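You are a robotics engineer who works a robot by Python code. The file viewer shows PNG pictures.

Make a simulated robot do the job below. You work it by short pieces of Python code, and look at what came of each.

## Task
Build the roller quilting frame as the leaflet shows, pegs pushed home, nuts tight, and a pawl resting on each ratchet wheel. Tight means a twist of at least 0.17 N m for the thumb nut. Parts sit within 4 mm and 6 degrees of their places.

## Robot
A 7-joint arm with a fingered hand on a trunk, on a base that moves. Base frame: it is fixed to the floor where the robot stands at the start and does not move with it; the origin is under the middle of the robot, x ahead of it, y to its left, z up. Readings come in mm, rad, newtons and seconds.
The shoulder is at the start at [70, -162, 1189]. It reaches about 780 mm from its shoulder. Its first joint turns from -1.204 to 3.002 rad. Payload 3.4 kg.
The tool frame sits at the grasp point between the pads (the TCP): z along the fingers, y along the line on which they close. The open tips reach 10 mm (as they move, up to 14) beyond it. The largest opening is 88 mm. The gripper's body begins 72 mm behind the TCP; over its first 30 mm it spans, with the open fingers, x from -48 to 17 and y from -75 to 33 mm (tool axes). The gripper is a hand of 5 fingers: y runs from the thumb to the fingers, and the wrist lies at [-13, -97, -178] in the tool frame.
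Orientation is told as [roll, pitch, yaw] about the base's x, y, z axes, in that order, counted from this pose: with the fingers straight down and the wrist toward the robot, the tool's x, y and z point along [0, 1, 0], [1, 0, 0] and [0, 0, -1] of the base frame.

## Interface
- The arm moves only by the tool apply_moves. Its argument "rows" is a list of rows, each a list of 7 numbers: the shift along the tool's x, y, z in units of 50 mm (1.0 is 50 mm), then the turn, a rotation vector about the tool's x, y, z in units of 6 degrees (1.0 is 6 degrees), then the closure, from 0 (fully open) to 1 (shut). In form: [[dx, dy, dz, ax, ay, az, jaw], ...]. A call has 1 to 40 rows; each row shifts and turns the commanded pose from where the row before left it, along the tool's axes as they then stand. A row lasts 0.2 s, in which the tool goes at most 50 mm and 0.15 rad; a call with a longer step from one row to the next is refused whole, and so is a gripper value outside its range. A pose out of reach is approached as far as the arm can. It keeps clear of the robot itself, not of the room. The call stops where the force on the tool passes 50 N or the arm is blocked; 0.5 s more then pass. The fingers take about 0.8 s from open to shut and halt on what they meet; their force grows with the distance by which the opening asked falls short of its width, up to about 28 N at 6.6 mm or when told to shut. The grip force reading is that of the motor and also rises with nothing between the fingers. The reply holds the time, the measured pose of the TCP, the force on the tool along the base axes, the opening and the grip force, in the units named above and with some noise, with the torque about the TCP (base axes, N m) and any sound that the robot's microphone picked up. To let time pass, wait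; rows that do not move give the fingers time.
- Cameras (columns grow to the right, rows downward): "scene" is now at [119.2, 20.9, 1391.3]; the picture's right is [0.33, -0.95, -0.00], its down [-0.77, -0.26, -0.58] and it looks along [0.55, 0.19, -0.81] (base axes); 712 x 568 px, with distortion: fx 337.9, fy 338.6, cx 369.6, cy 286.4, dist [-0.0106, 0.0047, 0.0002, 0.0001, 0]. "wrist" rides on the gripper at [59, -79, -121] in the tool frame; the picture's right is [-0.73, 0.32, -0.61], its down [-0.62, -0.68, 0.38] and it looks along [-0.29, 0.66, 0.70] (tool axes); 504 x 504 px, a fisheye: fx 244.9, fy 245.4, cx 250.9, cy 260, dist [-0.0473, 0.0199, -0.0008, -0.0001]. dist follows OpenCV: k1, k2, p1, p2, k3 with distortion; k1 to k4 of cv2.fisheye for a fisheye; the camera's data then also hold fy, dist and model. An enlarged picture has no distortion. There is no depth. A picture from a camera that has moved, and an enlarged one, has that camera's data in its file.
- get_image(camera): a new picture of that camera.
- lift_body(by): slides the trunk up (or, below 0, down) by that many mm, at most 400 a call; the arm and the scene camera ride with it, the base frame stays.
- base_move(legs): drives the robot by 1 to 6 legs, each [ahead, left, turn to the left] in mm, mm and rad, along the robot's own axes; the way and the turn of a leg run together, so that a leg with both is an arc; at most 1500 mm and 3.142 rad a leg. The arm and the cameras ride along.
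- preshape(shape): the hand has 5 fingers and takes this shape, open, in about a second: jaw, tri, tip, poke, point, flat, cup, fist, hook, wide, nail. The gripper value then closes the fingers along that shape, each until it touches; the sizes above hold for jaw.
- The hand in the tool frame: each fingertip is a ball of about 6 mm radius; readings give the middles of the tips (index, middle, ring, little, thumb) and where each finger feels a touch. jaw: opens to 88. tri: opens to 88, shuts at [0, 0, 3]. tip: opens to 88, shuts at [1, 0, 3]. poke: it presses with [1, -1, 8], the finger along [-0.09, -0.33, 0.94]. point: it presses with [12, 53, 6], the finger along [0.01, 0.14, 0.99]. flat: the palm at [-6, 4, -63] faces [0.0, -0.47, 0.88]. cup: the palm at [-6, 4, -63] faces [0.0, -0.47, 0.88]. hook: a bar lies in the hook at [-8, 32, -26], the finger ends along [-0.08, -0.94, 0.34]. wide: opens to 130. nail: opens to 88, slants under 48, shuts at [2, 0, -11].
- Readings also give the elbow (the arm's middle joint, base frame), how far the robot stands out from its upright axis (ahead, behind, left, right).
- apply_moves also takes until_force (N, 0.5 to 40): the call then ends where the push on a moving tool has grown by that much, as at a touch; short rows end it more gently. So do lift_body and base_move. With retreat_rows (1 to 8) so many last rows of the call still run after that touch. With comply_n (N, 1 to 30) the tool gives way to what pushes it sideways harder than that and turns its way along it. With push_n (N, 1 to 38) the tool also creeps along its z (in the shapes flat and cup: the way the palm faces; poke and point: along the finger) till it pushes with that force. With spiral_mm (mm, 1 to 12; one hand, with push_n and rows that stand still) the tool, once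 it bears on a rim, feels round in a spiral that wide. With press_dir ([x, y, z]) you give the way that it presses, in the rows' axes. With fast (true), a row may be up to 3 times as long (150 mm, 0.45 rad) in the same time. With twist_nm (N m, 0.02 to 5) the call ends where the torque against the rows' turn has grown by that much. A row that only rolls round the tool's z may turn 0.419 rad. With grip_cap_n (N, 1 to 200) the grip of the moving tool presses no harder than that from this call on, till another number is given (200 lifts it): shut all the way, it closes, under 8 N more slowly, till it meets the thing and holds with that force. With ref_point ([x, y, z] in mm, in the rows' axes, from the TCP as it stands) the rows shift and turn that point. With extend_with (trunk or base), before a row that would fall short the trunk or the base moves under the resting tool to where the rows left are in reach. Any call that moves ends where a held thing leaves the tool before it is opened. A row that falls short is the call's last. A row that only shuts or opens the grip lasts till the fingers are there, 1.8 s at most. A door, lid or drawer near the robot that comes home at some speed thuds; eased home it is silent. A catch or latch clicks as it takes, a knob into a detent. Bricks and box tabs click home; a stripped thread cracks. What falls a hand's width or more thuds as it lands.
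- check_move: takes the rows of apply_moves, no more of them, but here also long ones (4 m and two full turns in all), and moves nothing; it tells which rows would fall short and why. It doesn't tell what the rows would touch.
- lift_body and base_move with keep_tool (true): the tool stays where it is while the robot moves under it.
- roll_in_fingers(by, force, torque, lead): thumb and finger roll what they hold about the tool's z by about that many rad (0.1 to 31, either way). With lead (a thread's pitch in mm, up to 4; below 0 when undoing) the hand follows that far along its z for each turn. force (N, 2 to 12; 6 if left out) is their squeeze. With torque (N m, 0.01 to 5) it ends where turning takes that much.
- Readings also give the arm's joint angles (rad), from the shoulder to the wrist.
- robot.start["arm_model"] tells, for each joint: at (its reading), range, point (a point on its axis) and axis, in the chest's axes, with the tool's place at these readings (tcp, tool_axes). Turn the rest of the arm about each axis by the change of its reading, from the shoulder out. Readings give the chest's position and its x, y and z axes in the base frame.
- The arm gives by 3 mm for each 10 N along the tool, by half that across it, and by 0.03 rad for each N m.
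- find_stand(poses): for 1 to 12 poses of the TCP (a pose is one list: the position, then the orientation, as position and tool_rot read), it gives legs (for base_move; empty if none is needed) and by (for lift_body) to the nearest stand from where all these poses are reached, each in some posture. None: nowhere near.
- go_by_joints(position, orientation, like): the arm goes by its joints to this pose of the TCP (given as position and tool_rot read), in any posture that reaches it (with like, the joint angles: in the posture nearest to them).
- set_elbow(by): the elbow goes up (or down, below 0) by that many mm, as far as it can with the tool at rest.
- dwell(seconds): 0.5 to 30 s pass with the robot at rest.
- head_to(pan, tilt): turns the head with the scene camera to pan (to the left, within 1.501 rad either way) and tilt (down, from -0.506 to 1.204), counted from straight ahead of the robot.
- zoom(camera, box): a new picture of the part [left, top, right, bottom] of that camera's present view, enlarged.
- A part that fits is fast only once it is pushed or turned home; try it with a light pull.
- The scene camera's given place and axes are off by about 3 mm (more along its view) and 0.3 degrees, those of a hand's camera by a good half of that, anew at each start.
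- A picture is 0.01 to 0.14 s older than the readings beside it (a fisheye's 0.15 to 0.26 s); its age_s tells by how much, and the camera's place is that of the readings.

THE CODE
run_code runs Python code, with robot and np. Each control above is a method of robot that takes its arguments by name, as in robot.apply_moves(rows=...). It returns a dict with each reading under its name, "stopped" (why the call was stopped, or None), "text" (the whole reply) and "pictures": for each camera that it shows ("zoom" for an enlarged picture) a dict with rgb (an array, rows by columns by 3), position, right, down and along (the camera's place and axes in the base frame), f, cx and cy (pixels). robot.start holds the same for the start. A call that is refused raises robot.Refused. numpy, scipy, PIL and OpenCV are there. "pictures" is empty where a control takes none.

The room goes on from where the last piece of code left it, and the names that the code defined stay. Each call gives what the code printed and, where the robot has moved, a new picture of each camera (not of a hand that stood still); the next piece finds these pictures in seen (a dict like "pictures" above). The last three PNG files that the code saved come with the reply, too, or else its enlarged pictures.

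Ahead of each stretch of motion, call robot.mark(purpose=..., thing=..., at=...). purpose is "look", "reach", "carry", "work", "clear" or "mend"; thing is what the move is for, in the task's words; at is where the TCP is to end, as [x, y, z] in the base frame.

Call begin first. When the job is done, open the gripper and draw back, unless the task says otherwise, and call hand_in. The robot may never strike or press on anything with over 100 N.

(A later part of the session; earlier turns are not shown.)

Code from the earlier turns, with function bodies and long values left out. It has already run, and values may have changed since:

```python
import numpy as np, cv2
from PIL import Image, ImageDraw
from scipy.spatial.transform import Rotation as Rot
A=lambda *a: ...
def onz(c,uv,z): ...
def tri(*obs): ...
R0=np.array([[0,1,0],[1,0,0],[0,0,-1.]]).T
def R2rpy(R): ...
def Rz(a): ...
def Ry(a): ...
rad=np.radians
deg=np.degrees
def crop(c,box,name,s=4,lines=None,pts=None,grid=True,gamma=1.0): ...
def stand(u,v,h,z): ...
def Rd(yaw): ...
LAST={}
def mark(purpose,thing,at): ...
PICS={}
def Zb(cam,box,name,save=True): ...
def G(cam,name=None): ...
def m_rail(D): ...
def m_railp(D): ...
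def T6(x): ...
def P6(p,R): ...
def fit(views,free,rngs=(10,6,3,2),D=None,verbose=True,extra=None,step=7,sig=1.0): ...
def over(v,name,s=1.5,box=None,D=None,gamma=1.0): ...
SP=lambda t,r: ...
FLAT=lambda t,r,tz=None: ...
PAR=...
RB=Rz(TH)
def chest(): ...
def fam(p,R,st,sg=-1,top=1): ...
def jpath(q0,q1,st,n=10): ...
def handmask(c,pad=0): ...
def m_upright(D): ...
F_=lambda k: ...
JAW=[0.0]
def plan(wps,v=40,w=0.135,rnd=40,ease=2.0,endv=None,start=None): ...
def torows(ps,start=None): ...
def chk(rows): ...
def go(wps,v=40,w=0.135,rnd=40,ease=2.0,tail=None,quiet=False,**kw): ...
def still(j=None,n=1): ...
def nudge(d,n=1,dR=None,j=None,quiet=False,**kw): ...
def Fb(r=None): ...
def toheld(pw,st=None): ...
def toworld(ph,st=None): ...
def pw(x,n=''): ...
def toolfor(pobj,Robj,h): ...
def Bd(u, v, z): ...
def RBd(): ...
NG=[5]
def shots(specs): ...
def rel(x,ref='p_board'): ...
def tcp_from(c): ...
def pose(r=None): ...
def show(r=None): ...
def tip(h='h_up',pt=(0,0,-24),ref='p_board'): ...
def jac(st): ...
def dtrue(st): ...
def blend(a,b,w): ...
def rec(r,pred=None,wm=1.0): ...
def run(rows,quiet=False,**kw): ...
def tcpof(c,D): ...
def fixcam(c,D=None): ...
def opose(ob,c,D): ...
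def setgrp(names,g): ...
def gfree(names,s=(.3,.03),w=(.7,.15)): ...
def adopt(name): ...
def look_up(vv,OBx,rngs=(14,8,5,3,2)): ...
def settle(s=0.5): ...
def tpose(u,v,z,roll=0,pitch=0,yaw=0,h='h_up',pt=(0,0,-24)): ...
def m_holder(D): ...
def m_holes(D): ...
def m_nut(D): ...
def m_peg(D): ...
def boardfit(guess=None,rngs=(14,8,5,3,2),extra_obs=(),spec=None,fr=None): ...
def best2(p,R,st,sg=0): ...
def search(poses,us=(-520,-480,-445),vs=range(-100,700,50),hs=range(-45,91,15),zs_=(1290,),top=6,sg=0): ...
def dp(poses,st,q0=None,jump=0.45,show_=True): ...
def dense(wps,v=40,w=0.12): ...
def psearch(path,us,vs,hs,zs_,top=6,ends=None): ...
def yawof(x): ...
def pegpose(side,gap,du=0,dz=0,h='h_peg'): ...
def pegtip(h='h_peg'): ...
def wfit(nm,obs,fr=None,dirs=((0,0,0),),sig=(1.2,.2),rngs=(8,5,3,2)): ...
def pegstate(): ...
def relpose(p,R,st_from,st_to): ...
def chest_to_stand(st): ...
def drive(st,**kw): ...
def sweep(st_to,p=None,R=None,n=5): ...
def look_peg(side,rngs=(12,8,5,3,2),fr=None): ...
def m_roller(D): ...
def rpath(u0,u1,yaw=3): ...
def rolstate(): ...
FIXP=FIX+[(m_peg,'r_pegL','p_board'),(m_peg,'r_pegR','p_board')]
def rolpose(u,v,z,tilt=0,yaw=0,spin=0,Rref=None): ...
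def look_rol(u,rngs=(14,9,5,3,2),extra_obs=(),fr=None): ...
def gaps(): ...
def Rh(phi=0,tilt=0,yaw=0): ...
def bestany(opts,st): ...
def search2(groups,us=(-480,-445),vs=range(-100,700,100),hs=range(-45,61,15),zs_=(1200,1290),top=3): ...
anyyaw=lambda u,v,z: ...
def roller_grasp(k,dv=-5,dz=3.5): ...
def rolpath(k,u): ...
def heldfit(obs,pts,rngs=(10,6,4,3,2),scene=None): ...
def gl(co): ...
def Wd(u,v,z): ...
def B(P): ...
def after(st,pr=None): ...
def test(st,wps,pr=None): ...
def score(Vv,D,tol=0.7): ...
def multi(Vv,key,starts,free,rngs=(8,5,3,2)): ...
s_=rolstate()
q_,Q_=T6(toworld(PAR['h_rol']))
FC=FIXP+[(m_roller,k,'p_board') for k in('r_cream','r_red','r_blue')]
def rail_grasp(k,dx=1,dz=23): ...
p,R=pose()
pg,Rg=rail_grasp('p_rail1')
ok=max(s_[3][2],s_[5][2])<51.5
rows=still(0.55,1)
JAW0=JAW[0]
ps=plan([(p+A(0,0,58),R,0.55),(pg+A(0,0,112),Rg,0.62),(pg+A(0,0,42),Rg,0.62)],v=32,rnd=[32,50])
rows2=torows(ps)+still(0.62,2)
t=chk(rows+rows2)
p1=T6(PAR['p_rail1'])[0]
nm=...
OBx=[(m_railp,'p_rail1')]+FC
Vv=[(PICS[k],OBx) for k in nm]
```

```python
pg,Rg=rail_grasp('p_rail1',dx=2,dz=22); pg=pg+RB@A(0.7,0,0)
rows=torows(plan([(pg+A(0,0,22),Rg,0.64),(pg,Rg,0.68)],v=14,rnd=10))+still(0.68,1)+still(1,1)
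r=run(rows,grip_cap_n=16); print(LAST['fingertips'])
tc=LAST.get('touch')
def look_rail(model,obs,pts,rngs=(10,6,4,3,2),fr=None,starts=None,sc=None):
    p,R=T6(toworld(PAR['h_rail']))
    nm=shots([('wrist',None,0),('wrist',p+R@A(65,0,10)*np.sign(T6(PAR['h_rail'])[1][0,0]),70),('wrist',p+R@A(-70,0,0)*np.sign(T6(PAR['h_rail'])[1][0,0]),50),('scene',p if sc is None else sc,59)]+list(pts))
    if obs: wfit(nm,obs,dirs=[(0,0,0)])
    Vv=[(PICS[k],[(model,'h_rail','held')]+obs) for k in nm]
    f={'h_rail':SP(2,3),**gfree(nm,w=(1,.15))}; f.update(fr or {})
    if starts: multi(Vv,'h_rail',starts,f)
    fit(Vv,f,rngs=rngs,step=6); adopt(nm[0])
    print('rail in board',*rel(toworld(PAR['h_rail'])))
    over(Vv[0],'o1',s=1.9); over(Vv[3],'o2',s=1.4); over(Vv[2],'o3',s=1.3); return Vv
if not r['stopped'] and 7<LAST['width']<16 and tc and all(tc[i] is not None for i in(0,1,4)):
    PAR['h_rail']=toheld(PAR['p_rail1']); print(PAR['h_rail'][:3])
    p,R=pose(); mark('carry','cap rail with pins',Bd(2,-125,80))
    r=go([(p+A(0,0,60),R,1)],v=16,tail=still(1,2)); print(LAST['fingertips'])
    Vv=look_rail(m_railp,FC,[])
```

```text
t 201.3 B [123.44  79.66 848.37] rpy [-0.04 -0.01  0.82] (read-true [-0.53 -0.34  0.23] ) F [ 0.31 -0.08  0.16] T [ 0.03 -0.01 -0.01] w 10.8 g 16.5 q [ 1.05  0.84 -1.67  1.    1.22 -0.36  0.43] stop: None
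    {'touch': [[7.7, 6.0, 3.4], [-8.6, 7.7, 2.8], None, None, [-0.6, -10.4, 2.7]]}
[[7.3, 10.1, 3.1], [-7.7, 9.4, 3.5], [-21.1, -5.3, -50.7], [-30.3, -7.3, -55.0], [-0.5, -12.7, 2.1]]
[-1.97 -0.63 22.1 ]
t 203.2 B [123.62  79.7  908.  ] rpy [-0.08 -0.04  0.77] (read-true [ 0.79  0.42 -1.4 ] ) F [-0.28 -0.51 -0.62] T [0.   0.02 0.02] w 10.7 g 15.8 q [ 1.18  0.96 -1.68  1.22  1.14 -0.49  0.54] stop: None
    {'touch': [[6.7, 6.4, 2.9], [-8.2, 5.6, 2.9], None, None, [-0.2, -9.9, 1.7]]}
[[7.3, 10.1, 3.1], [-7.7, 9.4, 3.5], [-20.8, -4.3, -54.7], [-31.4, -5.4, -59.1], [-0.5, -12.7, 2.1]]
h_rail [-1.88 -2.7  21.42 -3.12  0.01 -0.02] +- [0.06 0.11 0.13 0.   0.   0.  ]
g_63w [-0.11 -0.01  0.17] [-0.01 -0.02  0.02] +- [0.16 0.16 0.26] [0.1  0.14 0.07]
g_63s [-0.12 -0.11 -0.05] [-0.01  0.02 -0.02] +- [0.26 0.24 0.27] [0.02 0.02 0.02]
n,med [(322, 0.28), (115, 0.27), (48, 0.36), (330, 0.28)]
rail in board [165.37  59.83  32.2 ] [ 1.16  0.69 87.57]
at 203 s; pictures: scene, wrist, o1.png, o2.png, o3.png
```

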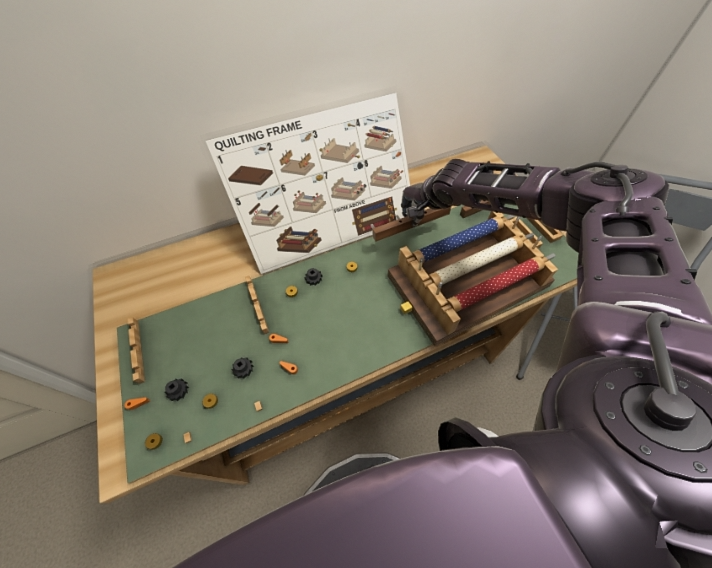

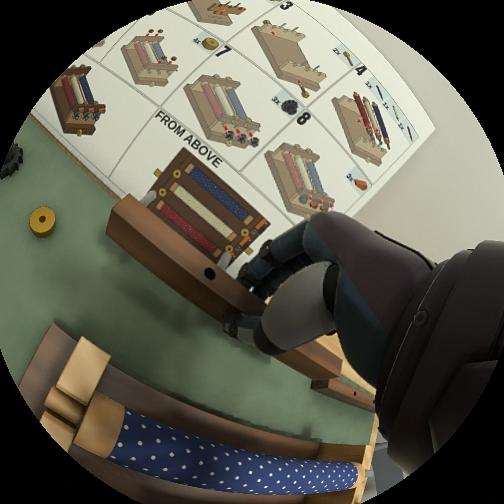

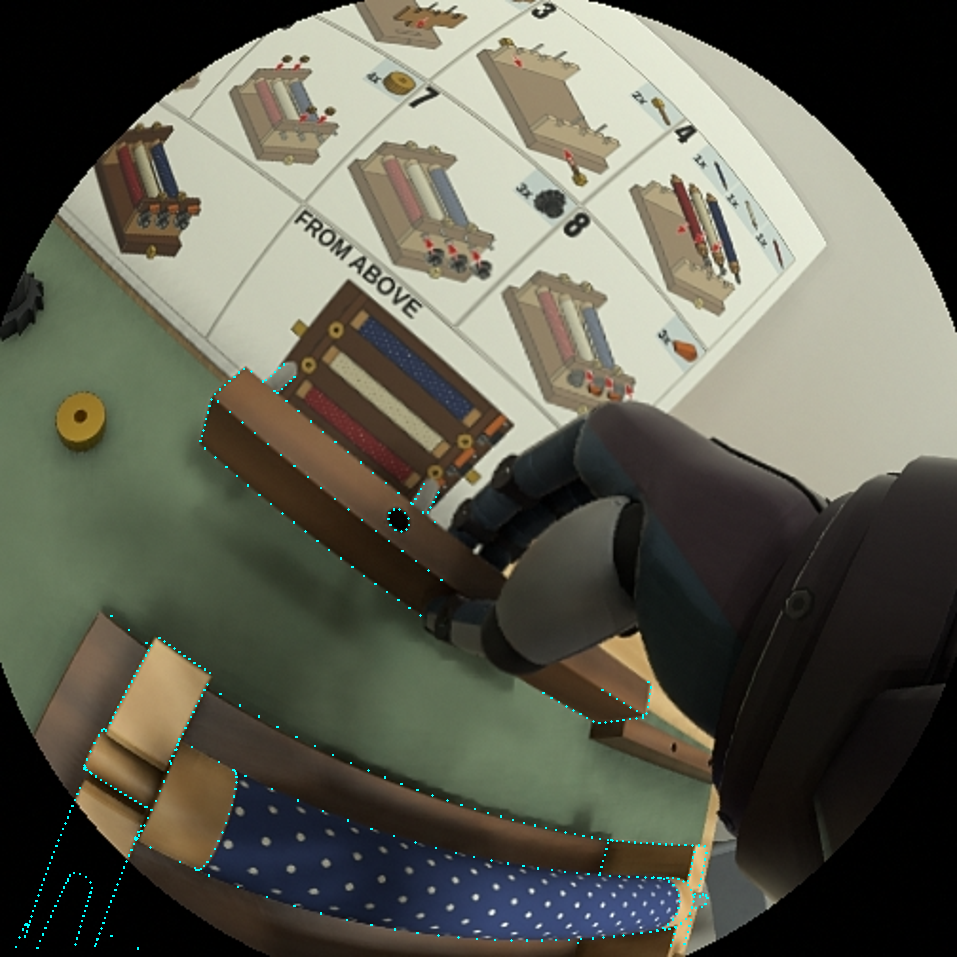

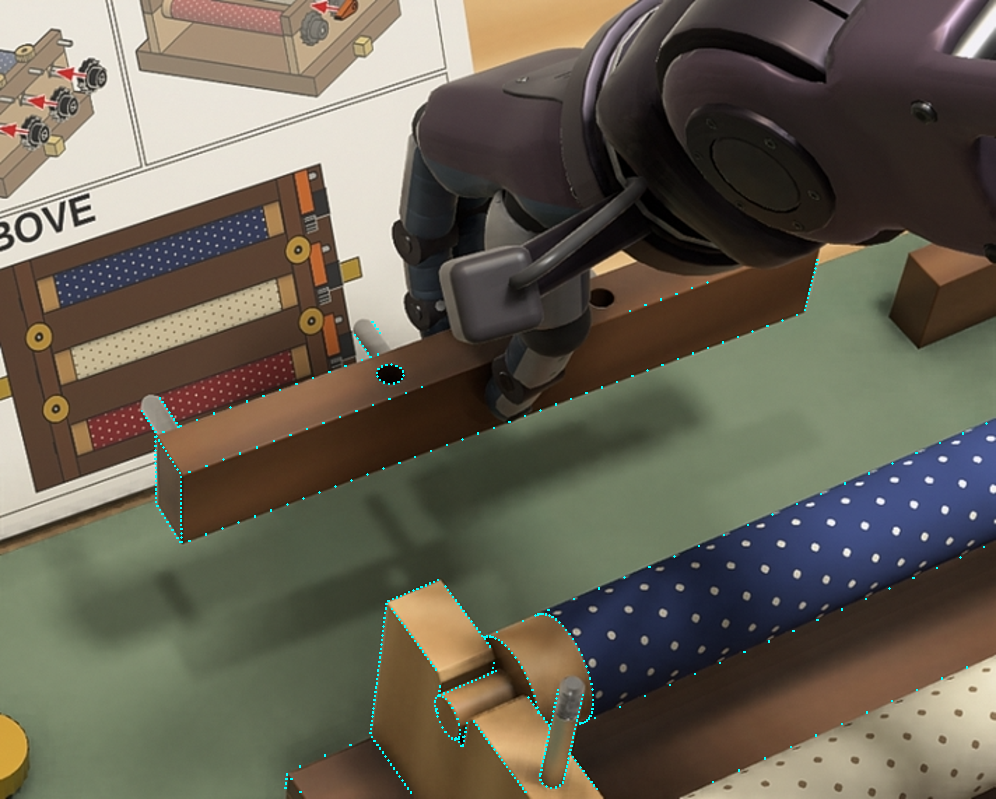

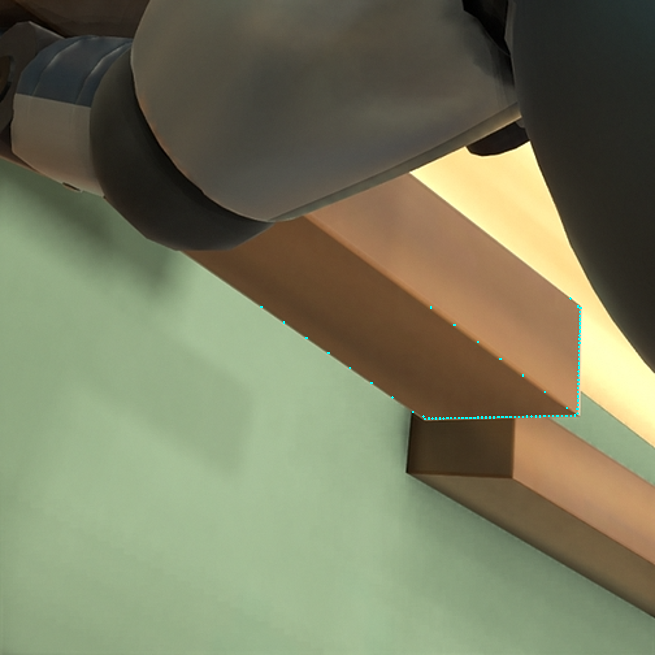

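```python
def railpose(side,z,du=0,dv=0,flip=False,rpy=(0,0,0)):
    pu,Ru=T6(PAR['r_up'+side]); q=pu+Ru@A(du,dv,z)
    return toolfor(Bd(*q),RBd()@Ru@Rot.from_euler('xyz',rad(A(rpy))).as_matrix()@(Rz(np.pi) if flip else np.eye(3)),PAR['h_rail'])
p,R=pose(); ph,Rq=railpose('R',108)
wps=[(p+RB@A(-8,-8,85),R,1),(Bd(70,-45,152),blend((p,R),(p,Rq),0.55)[1],1),(ph+A(0,0,22),Rq,1),(ph,Rq,1)]
ps=plan(wps,v=30,w=0.125,rnd=[40,60,20],ease=3); rows=torows(ps)+still(1,2)
hp,hR=T6(PAR['h_rail'])
for q_,Q_,j in ps[::3]: print([B(q_+Q_@(hp+hR@A(x,0,0))).round(0) for x in(-100,100)])
t=chk(rows); print(len(rows),t)
if t.startswith('every row'):
    r=run(rows); print(LAST['fingertips'])
```

```text
[array([122., -23., 893.]), array([118., 177., 891.])]
[array([112., -33., 959.]), array([109., 167., 956.])]
[array([ 49., -66., 978.]), array([110., 125., 976.])]
[array([-18., -92., 983.]), array([107.,  65., 981.])]
[array([ -75., -109.,  985.]), array([ 96.,  -6., 984.])]
[array([-120., -120.,  985.]), array([ 77., -83., 984.])]
[array([-132., -123.,  966.]), array([  67., -110.,  966.])]
22 every row is in reach
fingertips at the last pose, as now bent (base frame): [[598.0, -48.0, 983.0], [584.0, -52.0, 982.0], [567.0, -41.0, 1040.0], [557.0, -42.0, 1044.0], [585.0, -28.0, 983.0]]
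t 207.8 B [ -31.1  -117.51  984.82] rpy [  0.33  -1.63 -86.73] (read-true [0.09 0.62 0.28] ) F [ 0.03  0.19 -0.55] T [-0.03  0.03  0.04] w 10.7 g 15.7 q [ 1.23  1.35 -1.58  1.5   0.83 -1.36  1.88] stop: None
    {'touch': [[7.6, 5.9, 2.5], [-7.5, 6.0, 2.6], None, None, [-0.1, -10.0, 2.6]]}
[[7.3, 10.1, 3.1], [-7.7, 9.4, 3.5], [-20.8, -4.3, -54.7], [-31.4, -5.4, -59.1], [-0.5, -12.7, 2.1]]
at 208 s; pictures: scene, wrist
```

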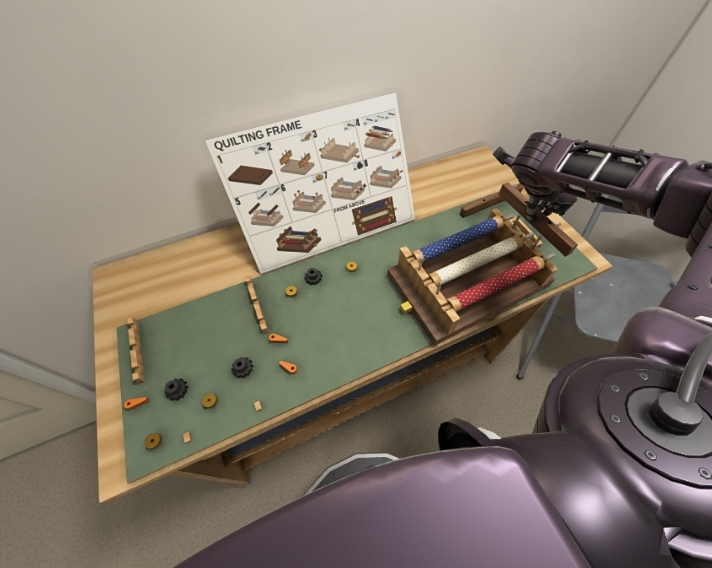

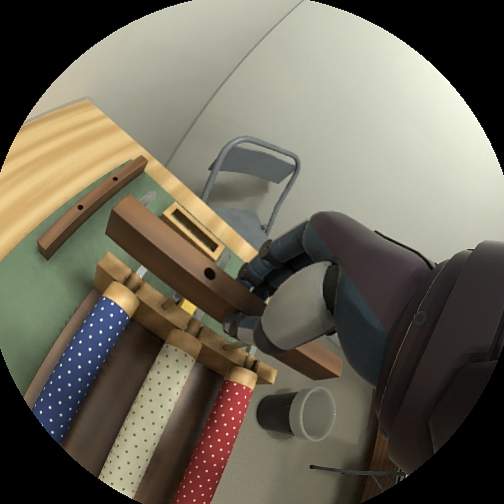

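```python
Vv=look_rail(m_railp,FC,[('wrist',Bd(20,-125,70),55)],fr={'r_upR':([.3,.3,.2,rad(.5),rad(.2),rad(.2)],PAR['r_upR'].copy())},sc=Bd(0,-125,90))
over(Vv[4],'o3',s=1.8)
def holes(side):
    pu,Ru=T6(PAR['r_up'+side]); q,Q=T6(toworld(PAR['h_rail'])); pb,Rb=T6(PAR['p_board'])
    f=lambda x:Ru.T@(Rb.T@(q+Q@A(x,0,0)-pb)-pu); a,b=sorted([f(-33.05),f(33.05)],key=lambda v:v[0])
    return a+A(33.05,0,0),b-A(33.05,0,0),deg(np.arcsin((Ru.T@Rb.T@Q[:,2])[:2]))
print(holes('R'))
```

```text
h_rail [-1.9  -2.82 21.33 -3.12  0.01 -0.02] +- [0.05 0.08 0.1  0.   0.   0.  ]
g_64w [-0.54 -1.6   0.19] [-0.1   0.13  0.09] +- [0.1  0.1  0.14] [0.05 0.06 0.04]
g_64s [-0.12 -0.11  0.04] [-0.01  0.01 -0.01] +- [0.25 0.26 0.26] [0.02 0.02 0.02]
r_upR [   0.04 -124.71    0.2    -0.      0.      0.  ] +- [0.1  0.12 0.13 0.   0.   0.  ]
n,med [(412, 0.29), (444, 0.33), (150, 0.28), (661, 0.38), (541, 0.41)]
rail in board [  -1.06 -124.95  109.06] [-0.24  0.57  0.15]
(array([ -1.14,  -0.36, 109.18]), array([ -1.14,  -0.3 , 108.54]), array([0.55, 0.19]))
at 208 s; pictures: o1.png, o2.png, o3.png
```

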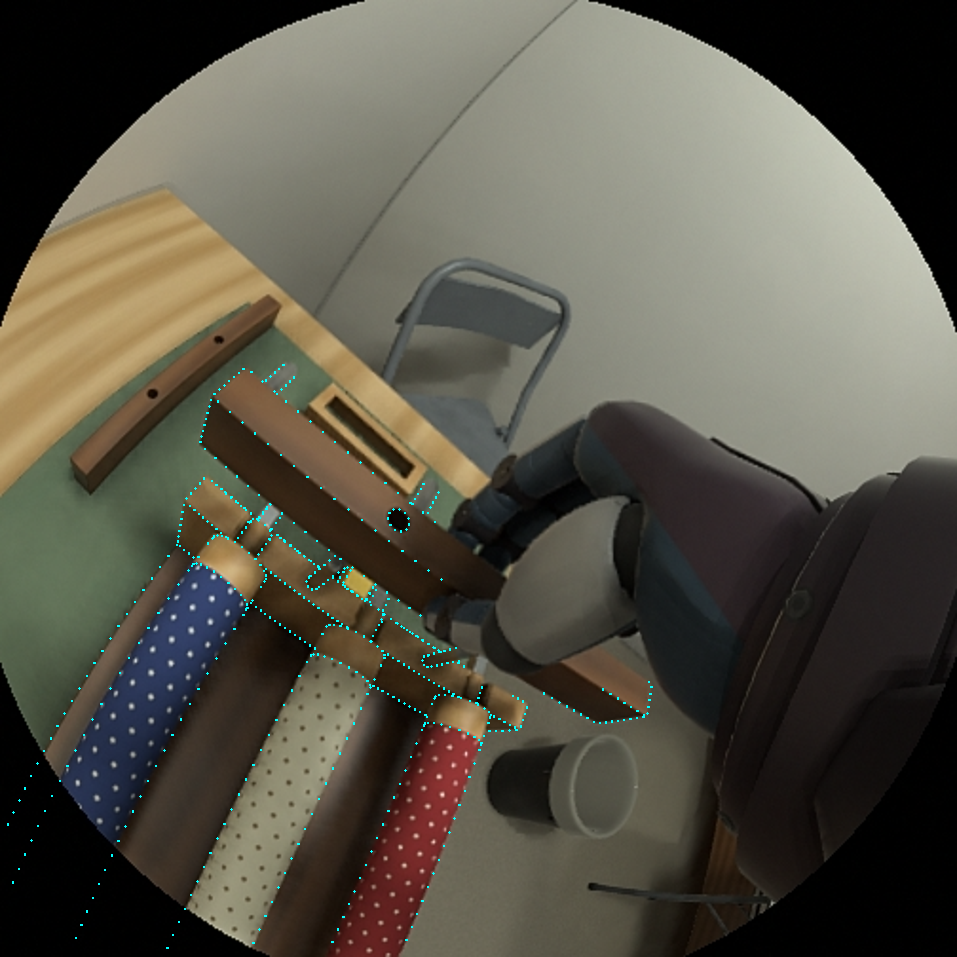

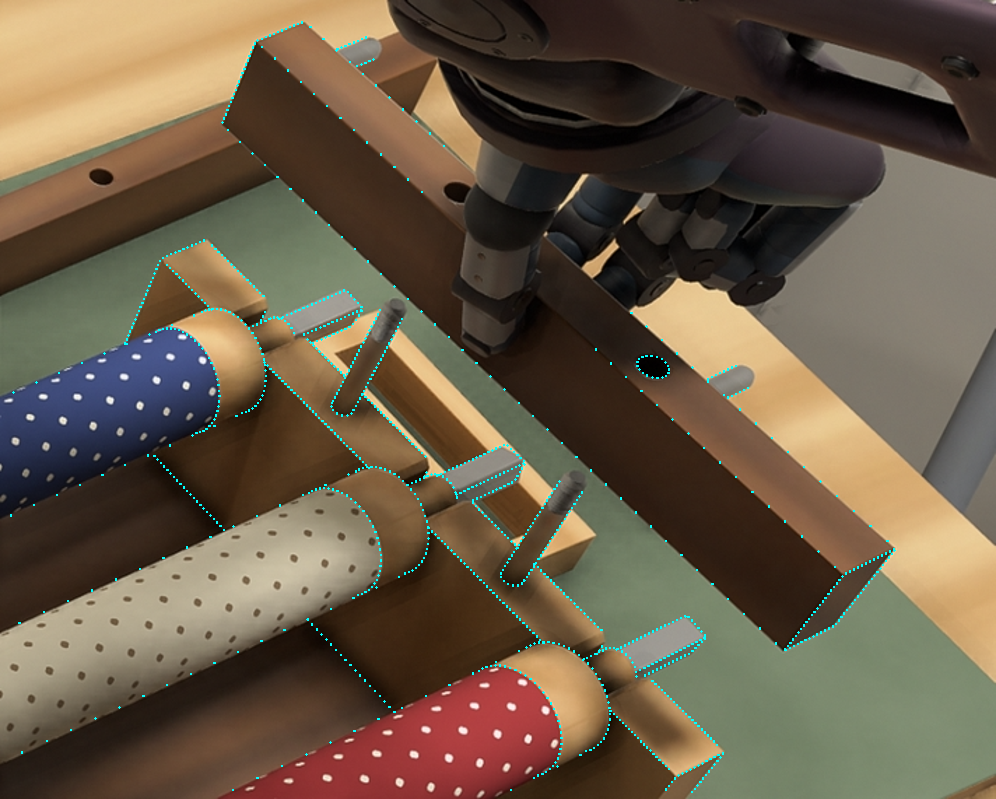

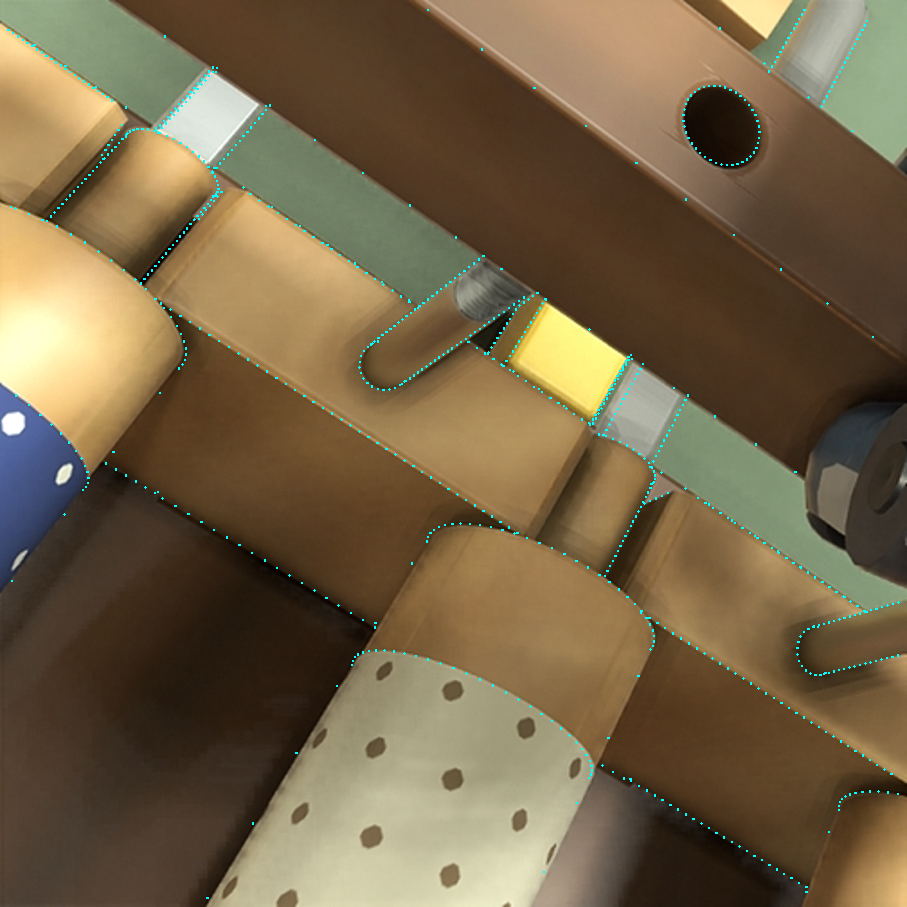

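```python
a=railpose('R',101); b=railpose('R',56.5)
rows=torows(plan([(a[0],a[1],1),(b[0],b[1],1)],v=4.5,w=0.02,rnd=1.5,ease=1))
print(chk(rows)[:60])
r=run(rows,until_force=3); print(holes('R'))
```

```text
every row is in reach
fingertips at the last pose, as now be
t 210.8 B [ -30.8  -118.32  933.12] rpy [  0.76  -1.47 -86.73] (read-true [1.15 1.54 1.58] ) F [ 0.15 -0.24  1.6 ] T [ 0.02 -0.02 -0.01] w 10.7 g 16.1 q [ 1.15  1.28 -1.66  1.4   0.81 -1.23  1.97] stop: None
    {'touch': [[6.1, 6.2, 3.0], [-8.3, 6.5, 3.0], None, None, [-1.0, -8.5, 2.3]]}
(array([ 0.3 ,  0.39, 56.95]), array([ 0.3 ,  0.36, 56.98]), array([-0.03, -0.03]))
at 211 s; pictures: scene, wrist
```

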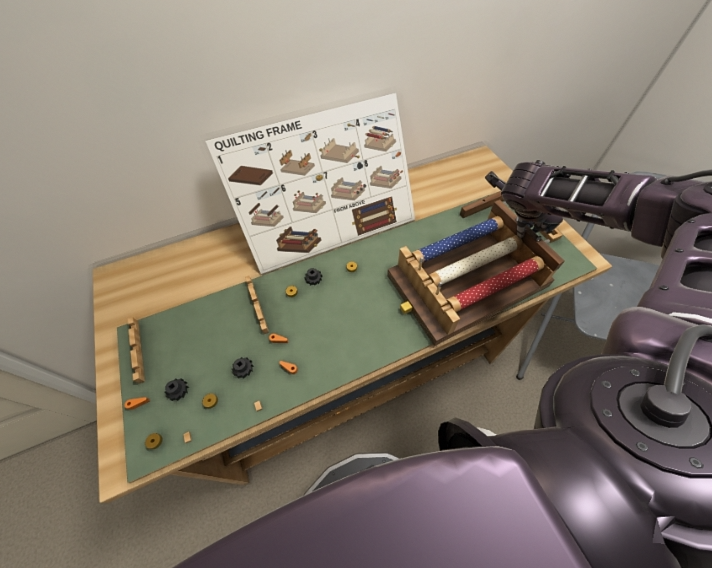

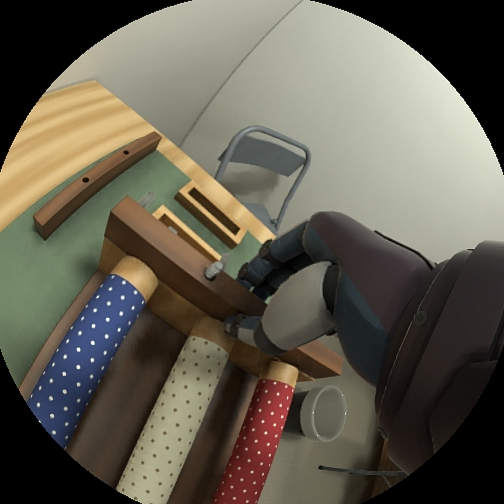

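```python
Vv=look_rail(m_railp,FC,[('wrist',Bd(20,-125,70),55)],sc=Bd(0,-125,70),rngs=(5,3,2)); print(holes('R'))
q_,Q_=T6(toworld(PAR['h_rail'])); PAR['r_rail1']=P6(RBd().T@(q_-Bd(0,0,0)),RBd().T@Q_)
def Ry_(y): return RBd()@Rz(rad(y))@R0
pg2,Rg2=rail_grasp('p_rail2',dx=0,dz=22)
path=dense([(pg2+A(0,0,100),Rg2),(pg2,Rg2),(pg2+A(0,0,150),Rg2),(Bd(0,125,140),Ry_(90)),(Bd(0,125,80),Ry_(90)),(Bd(0,125,140),Ry_(90)),(Wd(104,244,930),Rd(70)),(Wd(104,244,838),Rd(70)),(Wd(104,244,990),Rd(70)),(Bd(33,-125,130),Ry_(90)),(Bd(33,-125,95),Ry_(90)),(Bd(-33,-125,95),Ry_(90)),(Bd(0,100,150),Ry_(80)),(Wd(96,395,930),Rd(75)),(Wd(96,395,838),Rd(75))],v=60,w=.18)
res=psearch(path,(-520,-480,-450),range(-100,200,50),(0,15,30,45),(1288,),top=8,ends=[(pg2,Rg2),path[-1],(Bd(-33,-125,95),Ry_(90))])
```

```text
h_rail [-2.3  -2.61 21.28 -3.12  0.03 -0.02] +- [0.05 0.09 0.11 0.   0.   0.  ]
g_65w [-0.24 -0.39  1.22] [0.02 0.04 0.06] +- [0.05 0.07 0.12] [0.06 0.06 0.04]
g_65s [-0.12 -0.14  0.11] [-0.02  0.01 -0.02] +- [0.25 0.26 0.26] [0.02 0.02 0.02]
n,med [(223, 0.28), (254, 0.27), (141, 0.22), (448, 0.36), (158, 0.25)]
rail in board [  -0.39 -124.79   58.43] [-0.27  0.1   1.08]
(array([-0.45, -0.7 , 58.27]), array([-0.46,  0.44, 58.18]), array([0.08, 0.22]))
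   (0.16, (-520, 150, 45, 1288), array([1.3, 1. , 2.2, 1. , 2.2, 1. , 1.6]), array([1.2, 0. , 2. , 0.6, 2.2, 0.9, 1.4]))
   (0.16, (-450, 100, 30, 1288), array([-0.5,  1.2,  0.4,  1.6,  1. , -0.8,  0.4]), array([ 1.1,  0.1, -1.7,  0.5,  1.9, -0.5, -0.7]))
   (0.14, (-480, 150, 30, 1288), array([-0.4,  1.3,  0.2,  1.3,  1.3, -0.7,  0.1]), array([ 1. ,  0.2, -1.3,  0.6,  1.6, -0.6, -0.7]))
   (0.13, (-480, 150, 45, 1288), array([1.5, 1. , 2.2, 1.2, 2.1, 1.1, 1.3]), array([ 1.3, -0.1,  2.3,  1. ,  2.2,  0.9,  1.1]))
   (0.12, (-480, 100, 45, 1288), array([1.6, 0.8, 2.2, 1.4, 2.2, 1. , 1.2]), array([ 1.2, -0.1,  2.2,  0.8,  2.2,  0.8,  1.4]))
   (0.11, (-450, 150, 30, 1288), array([-0.5,  1.1,  0.5,  1.4,  1.1, -0.8,  0.1]), array([ 1. ,  0.4, -1.6,  0.9,  1.5, -0.5, -0.4]))
   (0.11, (-450, 150, 45, 1288), array([1.9, 1.1, 2.2, 1.4, 2. , 0.9, 1. ]), array([ 1.3, -0.2,  2.3,  1.2,  2.3,  1. ,  1. ]))
   (0.1, (-450, 50, 45, 1288), array([-0.7,  0.8,  0.9,  1.7,  0.9, -1. ,  0.3]), array([ 1.1,  0.4, -1.7,  0.7,  1.8, -0.4, -0.4]))
at 211 s; pictures: o1.png, o2.png, o3.png
```

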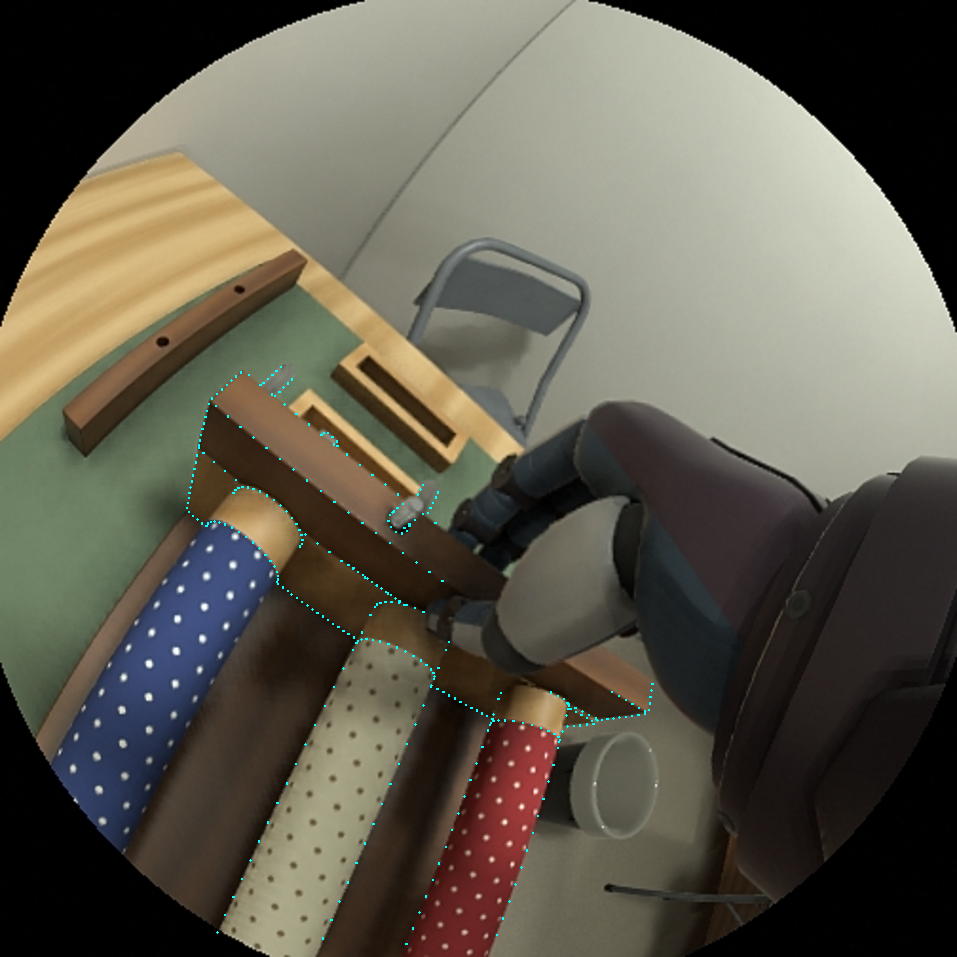

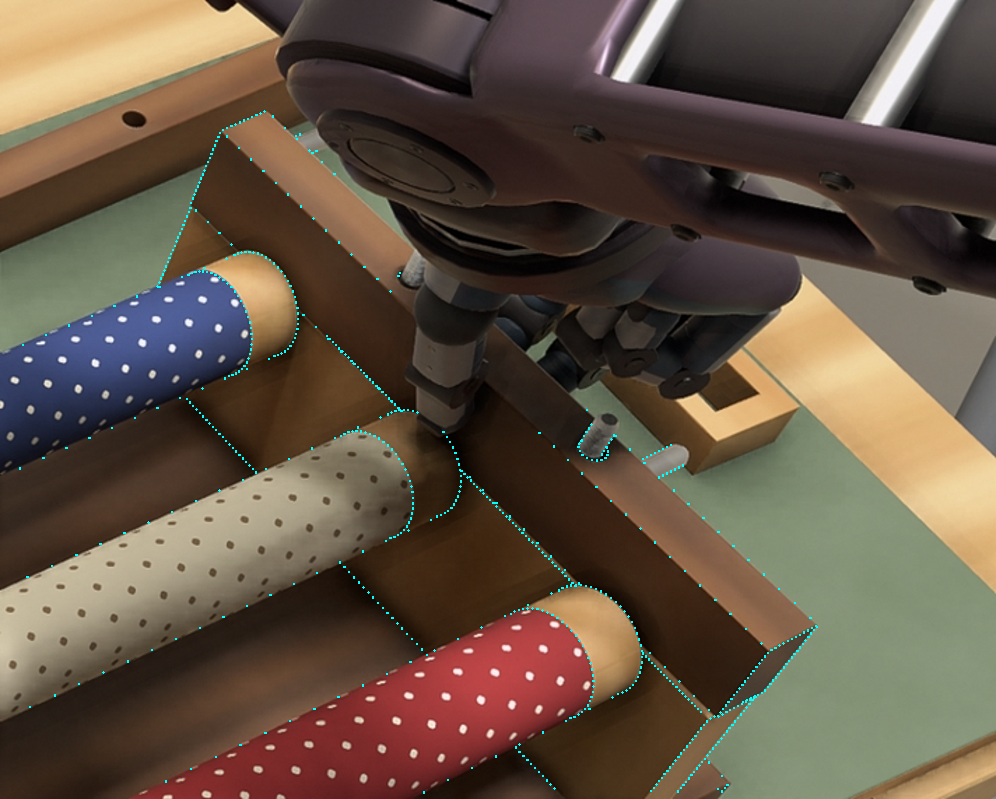

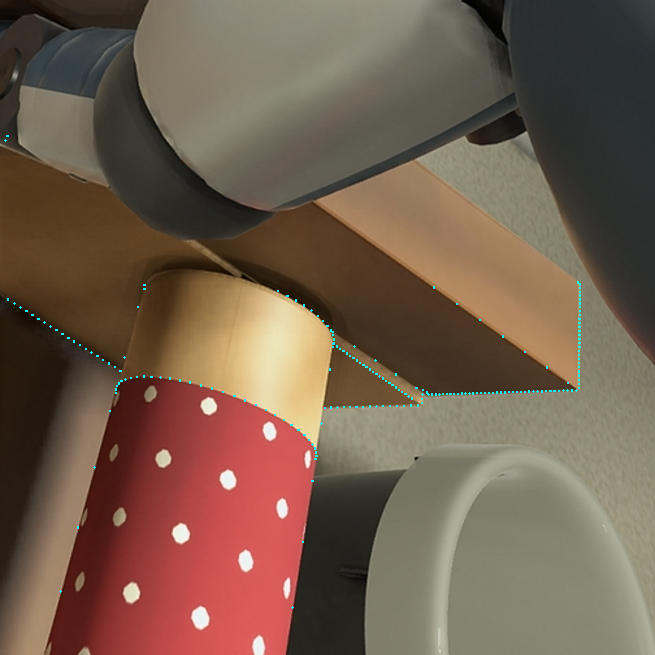

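```python
c1=F_('s%d_0'%(NG[0]-1)); c2=F_('s%d_0'%NG[0]); cs=G('scene')
for z_ in (0,150,300,400): print(z_,'bin rim',B(onz(c2,(323,413),z_)).round(0),'bin foot',B(onz(c1,(270,413),z_)).round(0))
print('chair top',tri((c2,(258,126)),(cs,(642,176))),B(tri((c2,(258,126)),(cs,(642,176)))[0]))
print('chair foot',B(onz(cs,(520,378),0)))
print(LAST['stands out'])
crop(PICS['s%d_0'%NG[0]],(180,100,400,504),'x1',s=2.5)
```

```text
0 bin rim [-1331.  -467.     0.] bin foot [-933. -332.    0.]
150 bin rim [-1138.  -405.   150.] bin foot [-803. -291.  150.]
300 bin rim [-945. -343.  300.] bin foot [-673. -251.  300.]
400 bin rim [-817. -302.  400.] bin foot [-587. -224.  400.]
chair top (array([ 861.67, -640.88,  767.64]), [7.37, 7.37]) [ 108.85 -761.65  767.64]
chair foot [-191.2  -399.62    0.  ]
[497.0, 261.0, 261.0, 592.0]
at 211 s; pictures: x1.png
```

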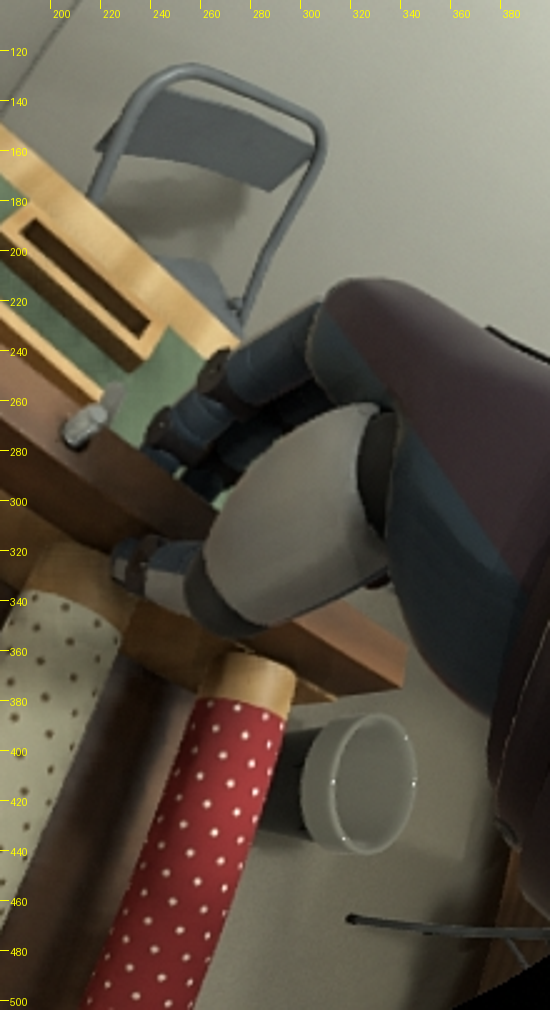

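```python
p,R=pose(); mark('clear','cap rail with pins',p+A(0,0,65))
rows=still(0.66,1); JAW0=JAW[0]; JAW[0]=0.66
rows+=torows(plan([(p+A(0,0,28),R,0.66),(p+RB@A(0,0,68),Rz(rad(10))@R,0.62)],v=25,rnd=15)); JAW[0]=JAW0
t=chk(rows); print(len(rows),t[:100])
if t.startswith('every row'): r=run(rows)
FC=FC+[(m_railp,'r_rail1','p_board')]
W=[(pg2+A(0,0,100),Rg2),(pg2,Rg2),(pg2+A(0,0,150),Rg2),(Bd(60,0,150),Ry_(45)),(Bd(0,125,140),Ry_(90)),(Bd(0,125,80),Ry_(90)),(Bd(0,125,140),Ry_(90)),(Wd(104,244,930),Rd(70)),(Wd(104,244,838),Rd(70)),(Wd(104,244,990),Rd(70)),(Bd(33,-125,130),Ry_(90)),(Bd(33,-125,95),Ry_(90)),(Bd(33,-125,140),Ry_(90)),(Bd(0,100,150),Ry_(80)),(Wd(96,395,930),Rd(75)),(Wd(96,395,838),Rd(75)),(Wd(60,300,990),Rd(75)),(Bd(-33,-125,140),Ry_(90)),(Bd(-33,-125,95),Ry_(90))]
zc=chest()[3]
for c_ in [(-450,100,30),(-450,50,30),(-480,100,30),(-450,100,15),(-450,50,45),(-480,0,45),(-450,150,15),(-450,150,30),(-480,0,30)]:
    st=stand(*c_,zc); print(c_,B(after(st)[0]).round(0),test(st,W)[:150].split('\nfingertips')[0])
```

```text
7 every row is in reach
fingertips at the last pose, as now bent (base frame): [[600.0, -46.0, 998.0],
t 213.2 B [ -31.1  -118.02 1001.91] rpy [  0.83  -1.43 -76.79] (read-true [ 0.15  1.41 -1.01] ) F [-0.27  0.16 -0.4 ] T [0.03 0.01 0.02] w 32.3 g 0.0 q [ 1.25  1.42 -1.58  1.58  0.81 -1.27  1.75] stop: None
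(-450, 100, 30) [ 192. -160. 1002.] every row is in reach
(-450, 50, 30) [ 192. -210. 1002.] would fall short: row 16 (row 16: the arm is stretched; short by 47.0 mm and 0.0 rad; another posture of the arm reaches the last pose; with extend_wi
(-480, 100, 30) [ 162. -160. 1002.] would fall short: row 16 (row 16: the arm is stretched; short by 30.0 mm and 0.0 rad; another posture of the arm reaches the last pose; with extend_wi
(-450, 100, 15) [ 103. -317. 1002.] would fall short: row 16 (row 16: the arm is stretched; short by 81.0 mm and 0.0 rad; another posture of the arm reaches the last pose; with extend_wi
(-450, 50, 45) [ 238.  -35. 1002.] every row is in reach
(-480, 0, 45) [ 208.  -85. 1002.] would fall short: row 16 (row 16: the arm is stretched; short by 76.0 mm and 0.0 rad; another posture of the arm reaches the last pose; with extend_wi
(-450, 150, 15) [ 103. -267. 1002.] would fall short: row 16 (row 16: the arm is stretched; short by 11.0 mm and 0.0 rad; another posture of the arm reaches the last pose; with extend_wi
(-450, 150, 30) [ 192. -110. 1002.] every row is in reach
(-480, 0, 30) [ 162. -260. 1002.] would fall short: row 15, 16, 17 (row 15: the arm is stretched; short by 42.0 mm and 0.017 rad; another posture of the arm reaches the last pose; with
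at 213 s; pictures: scene, wrist
```

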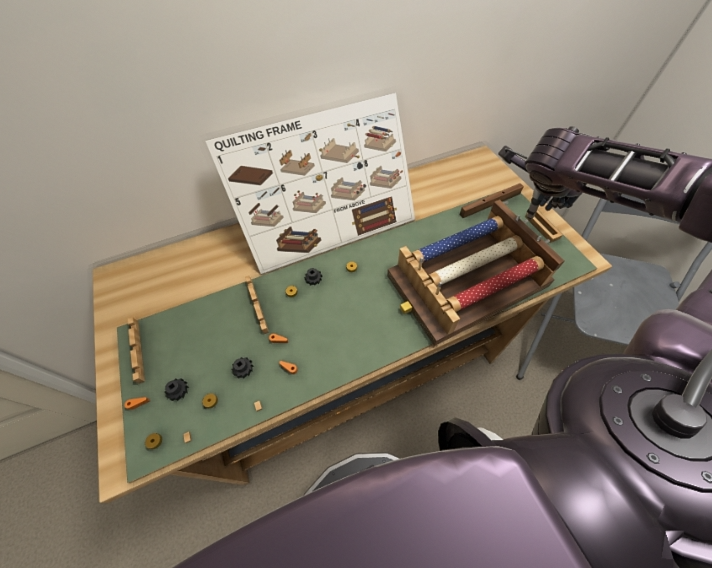

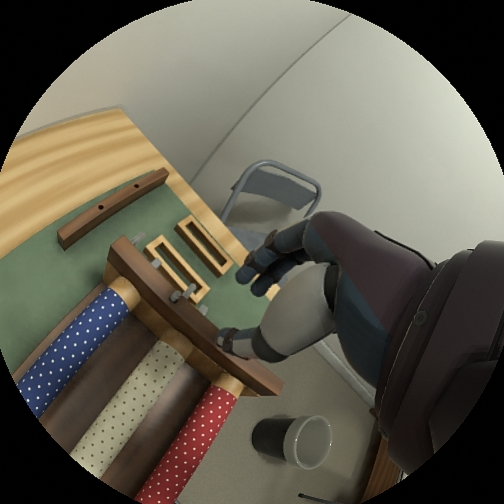

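```python
st=stand(-453,120,30,zc); print(chest_to_stand(st)); print(sweep(st,n=8)); print(test(st,W)[:80])
```

```text
[-75.52979512785197, -301.9038632724891, 0.5221524825261447]
[([-458.0, 428.0], [-31.0, -118.0, 1002.0]), ([-466.0, 390.0], [-5.0, -127.0, 1002.0]), ([-472.0, 351.0], [22.0, -134.0, 1002.0]), ([-475.0, 312.0], [50.0, -140.0, 1002.0]), ([-476.0, 273.0], [78.0, -143.0, 1002.0]), ([-474.0, 235.0], [106.0, -145.0, 1002.0]), ([-469.0, 196.0], [134.0, -145.0, 1002.0]), ([-462.0, 158.0], [162.0, -143.0, 1002.0]), ([-453.0, 120.0], [189.0, -140.0, 1002.0])]
every row is in reach
fingertips at the last pose, as now bent (base frame): [[3
at 213 s; pictures: scene, wrist
```

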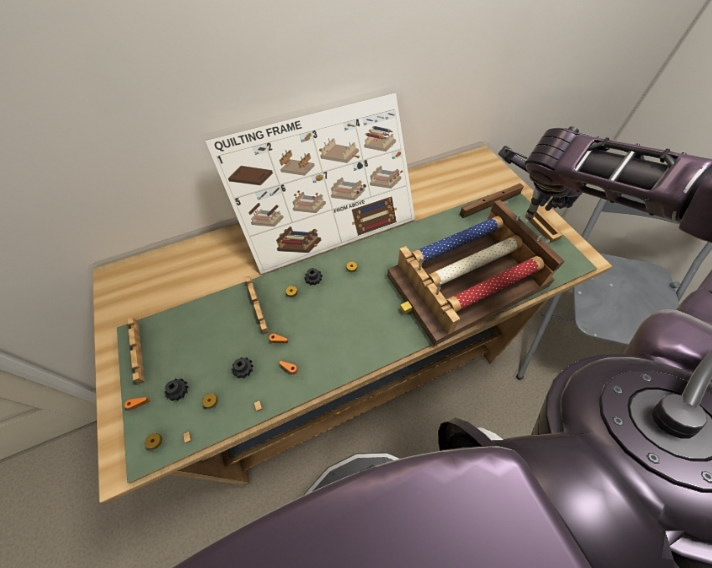

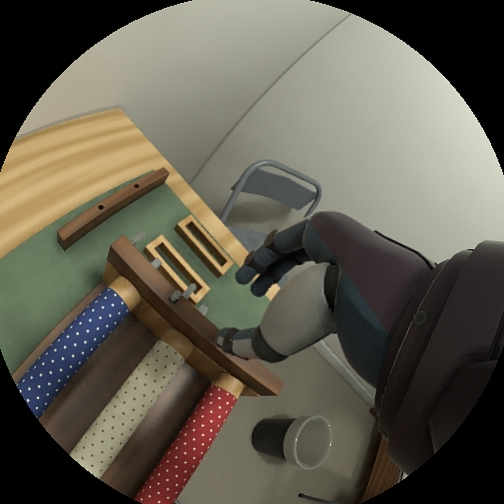

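```python
mark('reach','plain cap rail',pg2)
r=drive(st)
if not r['stopped']:
    p,R=pose()
    rows=torows(plan([(pg2+A(0,0,95),blend((p,R),(p,Rg2),0.8)[1],0.62),(pg2+A(0,0,45),Rg2,0.62)],v=30,rnd=40))+still(0.62,2)
    t=chk(rows); print(len(rows),t[:100])
    if t.startswith('every row'): r=run(rows)
```

```text
t 216.0 B [ 190.94 -137.35 1001.7 ] rpy [  0.92  -1.32 -47.06] (read-true [0.27 0.17 0.1 ] ) F [-0.28 -0.35  0.3 ] T [-0.02  0.04  0.04] w 32.3 g 0.1 q [ 1.25  1.42 -1.58  1.58  0.81 -1.27  1.74] stop: None
stand [-450.33  120.52 1285.2 ] 30.1
12 every row is in reach
fingertips at the last pose, as now bent (base frame): [[800.0, -58.0, 889.0],
t 218.4 B [ 150.28 -189.27  893.48] rpy [-0.16 -0.01  3.91] (read-true [ 0.   -0.04 -0.08] ) F [ 0.19 -0.16 -0.01] T [-0.   -0.01 -0.03] w 32.3 g 0.1 q [ 0.95  1.53 -1.77  1.38  0.91 -0.19  1.01] stop: None
at 218 s; pictures: scene, wrist
```

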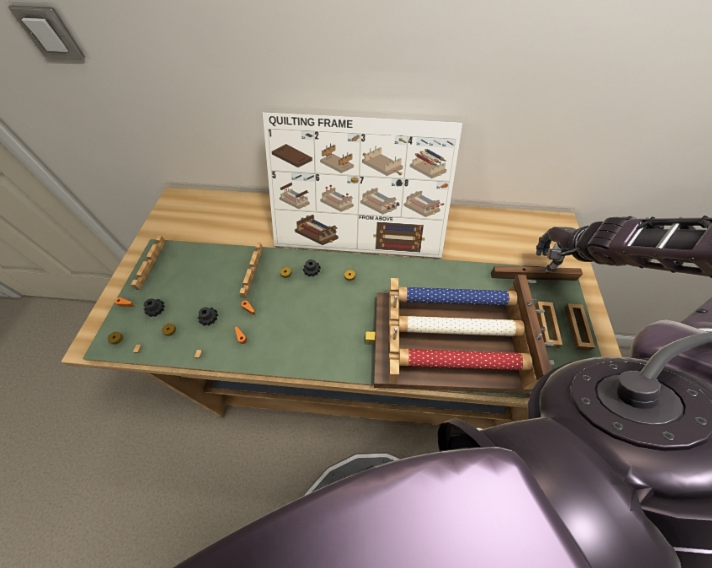

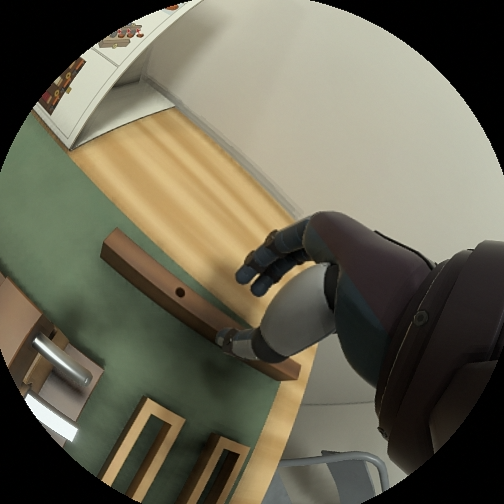

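```python
p2=T6(PAR['p_rail2'])[0]
nm=shots([('wrist',None,0),('scene',p2+A(0,0,14),59),('wrist',Wd(145,-130,845),65),('wrist',Wd(154,-260,845),45),('scene',Bd(0,-125,40),62),('scene',Bd(0,125,30),62),('wrist',Bd(82,-148,62),62)])
nmR2=nm
OBx=[(m_rail,'p_rail2'),(m_holder,'p_hA'),(m_holder,'p_hB')]+FC
Vv=[(PICS[k],OBx) for k in nm]
wfit(nm,OBx)
fit(Vv,{'p_rail2':FLAT(1,.5,.2),'p_board':FLAT(.5,.2,.1),'r_rail1':[.4,.4,.2,rad(.3),rad(.1),rad(.6)],'r_pegR':[.2,2,.2,0,0,0],'r_pegL':[.2,2,.2,0,0,0],**gfree(nm,s=(.6,.05),w=(1,.15))},rngs=(8,6,4,3,2))
adopt(nm[0]); print(B(pose()[0]))
over(Vv[4],'o1',s=1.4); over(Vv[2],'o2',s=1.4); over(Vv[6],'o3',s=1.8)
```

```text
p_rail2 [ 148.28 -188.97  826.3 ] rpy [ 0.   0.  93.9] +- [0.15 0.15 0.14] [0.   0.   0.07]
p_board [-40.65   8.71 854.51] rpy [0.   0.   3.55] +- [0.17 0.11 0.09] [0.   0.   0.04]
r_rail1 [  -0.77 -124.56   58.36   -0.01    0.      0.02] +- [0.09 0.13 0.15 0.   0.   0.  ]
r_pegR [  -0.28 -170.79  -12.14   -0.01    0.      0.  ] +- [0.17 0.16 0.19 0.   0.   0.  ]
r_pegL [ -0.33 170.8  -12.19  -0.    -0.     3.14] +- [0.19 0.21 0.2  0.   0.   0.  ]
g_66w [-1.17  0.53 -0.62] [ 0.18 -0.18  0.07] +- [0.13 0.15 0.16] [0.07 0.07 0.06]
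g_66s [-0.24 -0.29  0.16] [ 0.06  0.03 -0.03] +- [0.36 0.37 0.28] [0.03 0.03 0.03]
n,med [(305, 0.29), (486, 0.4), (88, 0.11), (33, 0.21), (763, 0.52), (567, 0.38), (507, 0.31)]
[ 149.25 -188.51  892.86]
at 218 s; pictures: o1.png, o2.png, o3.png
```

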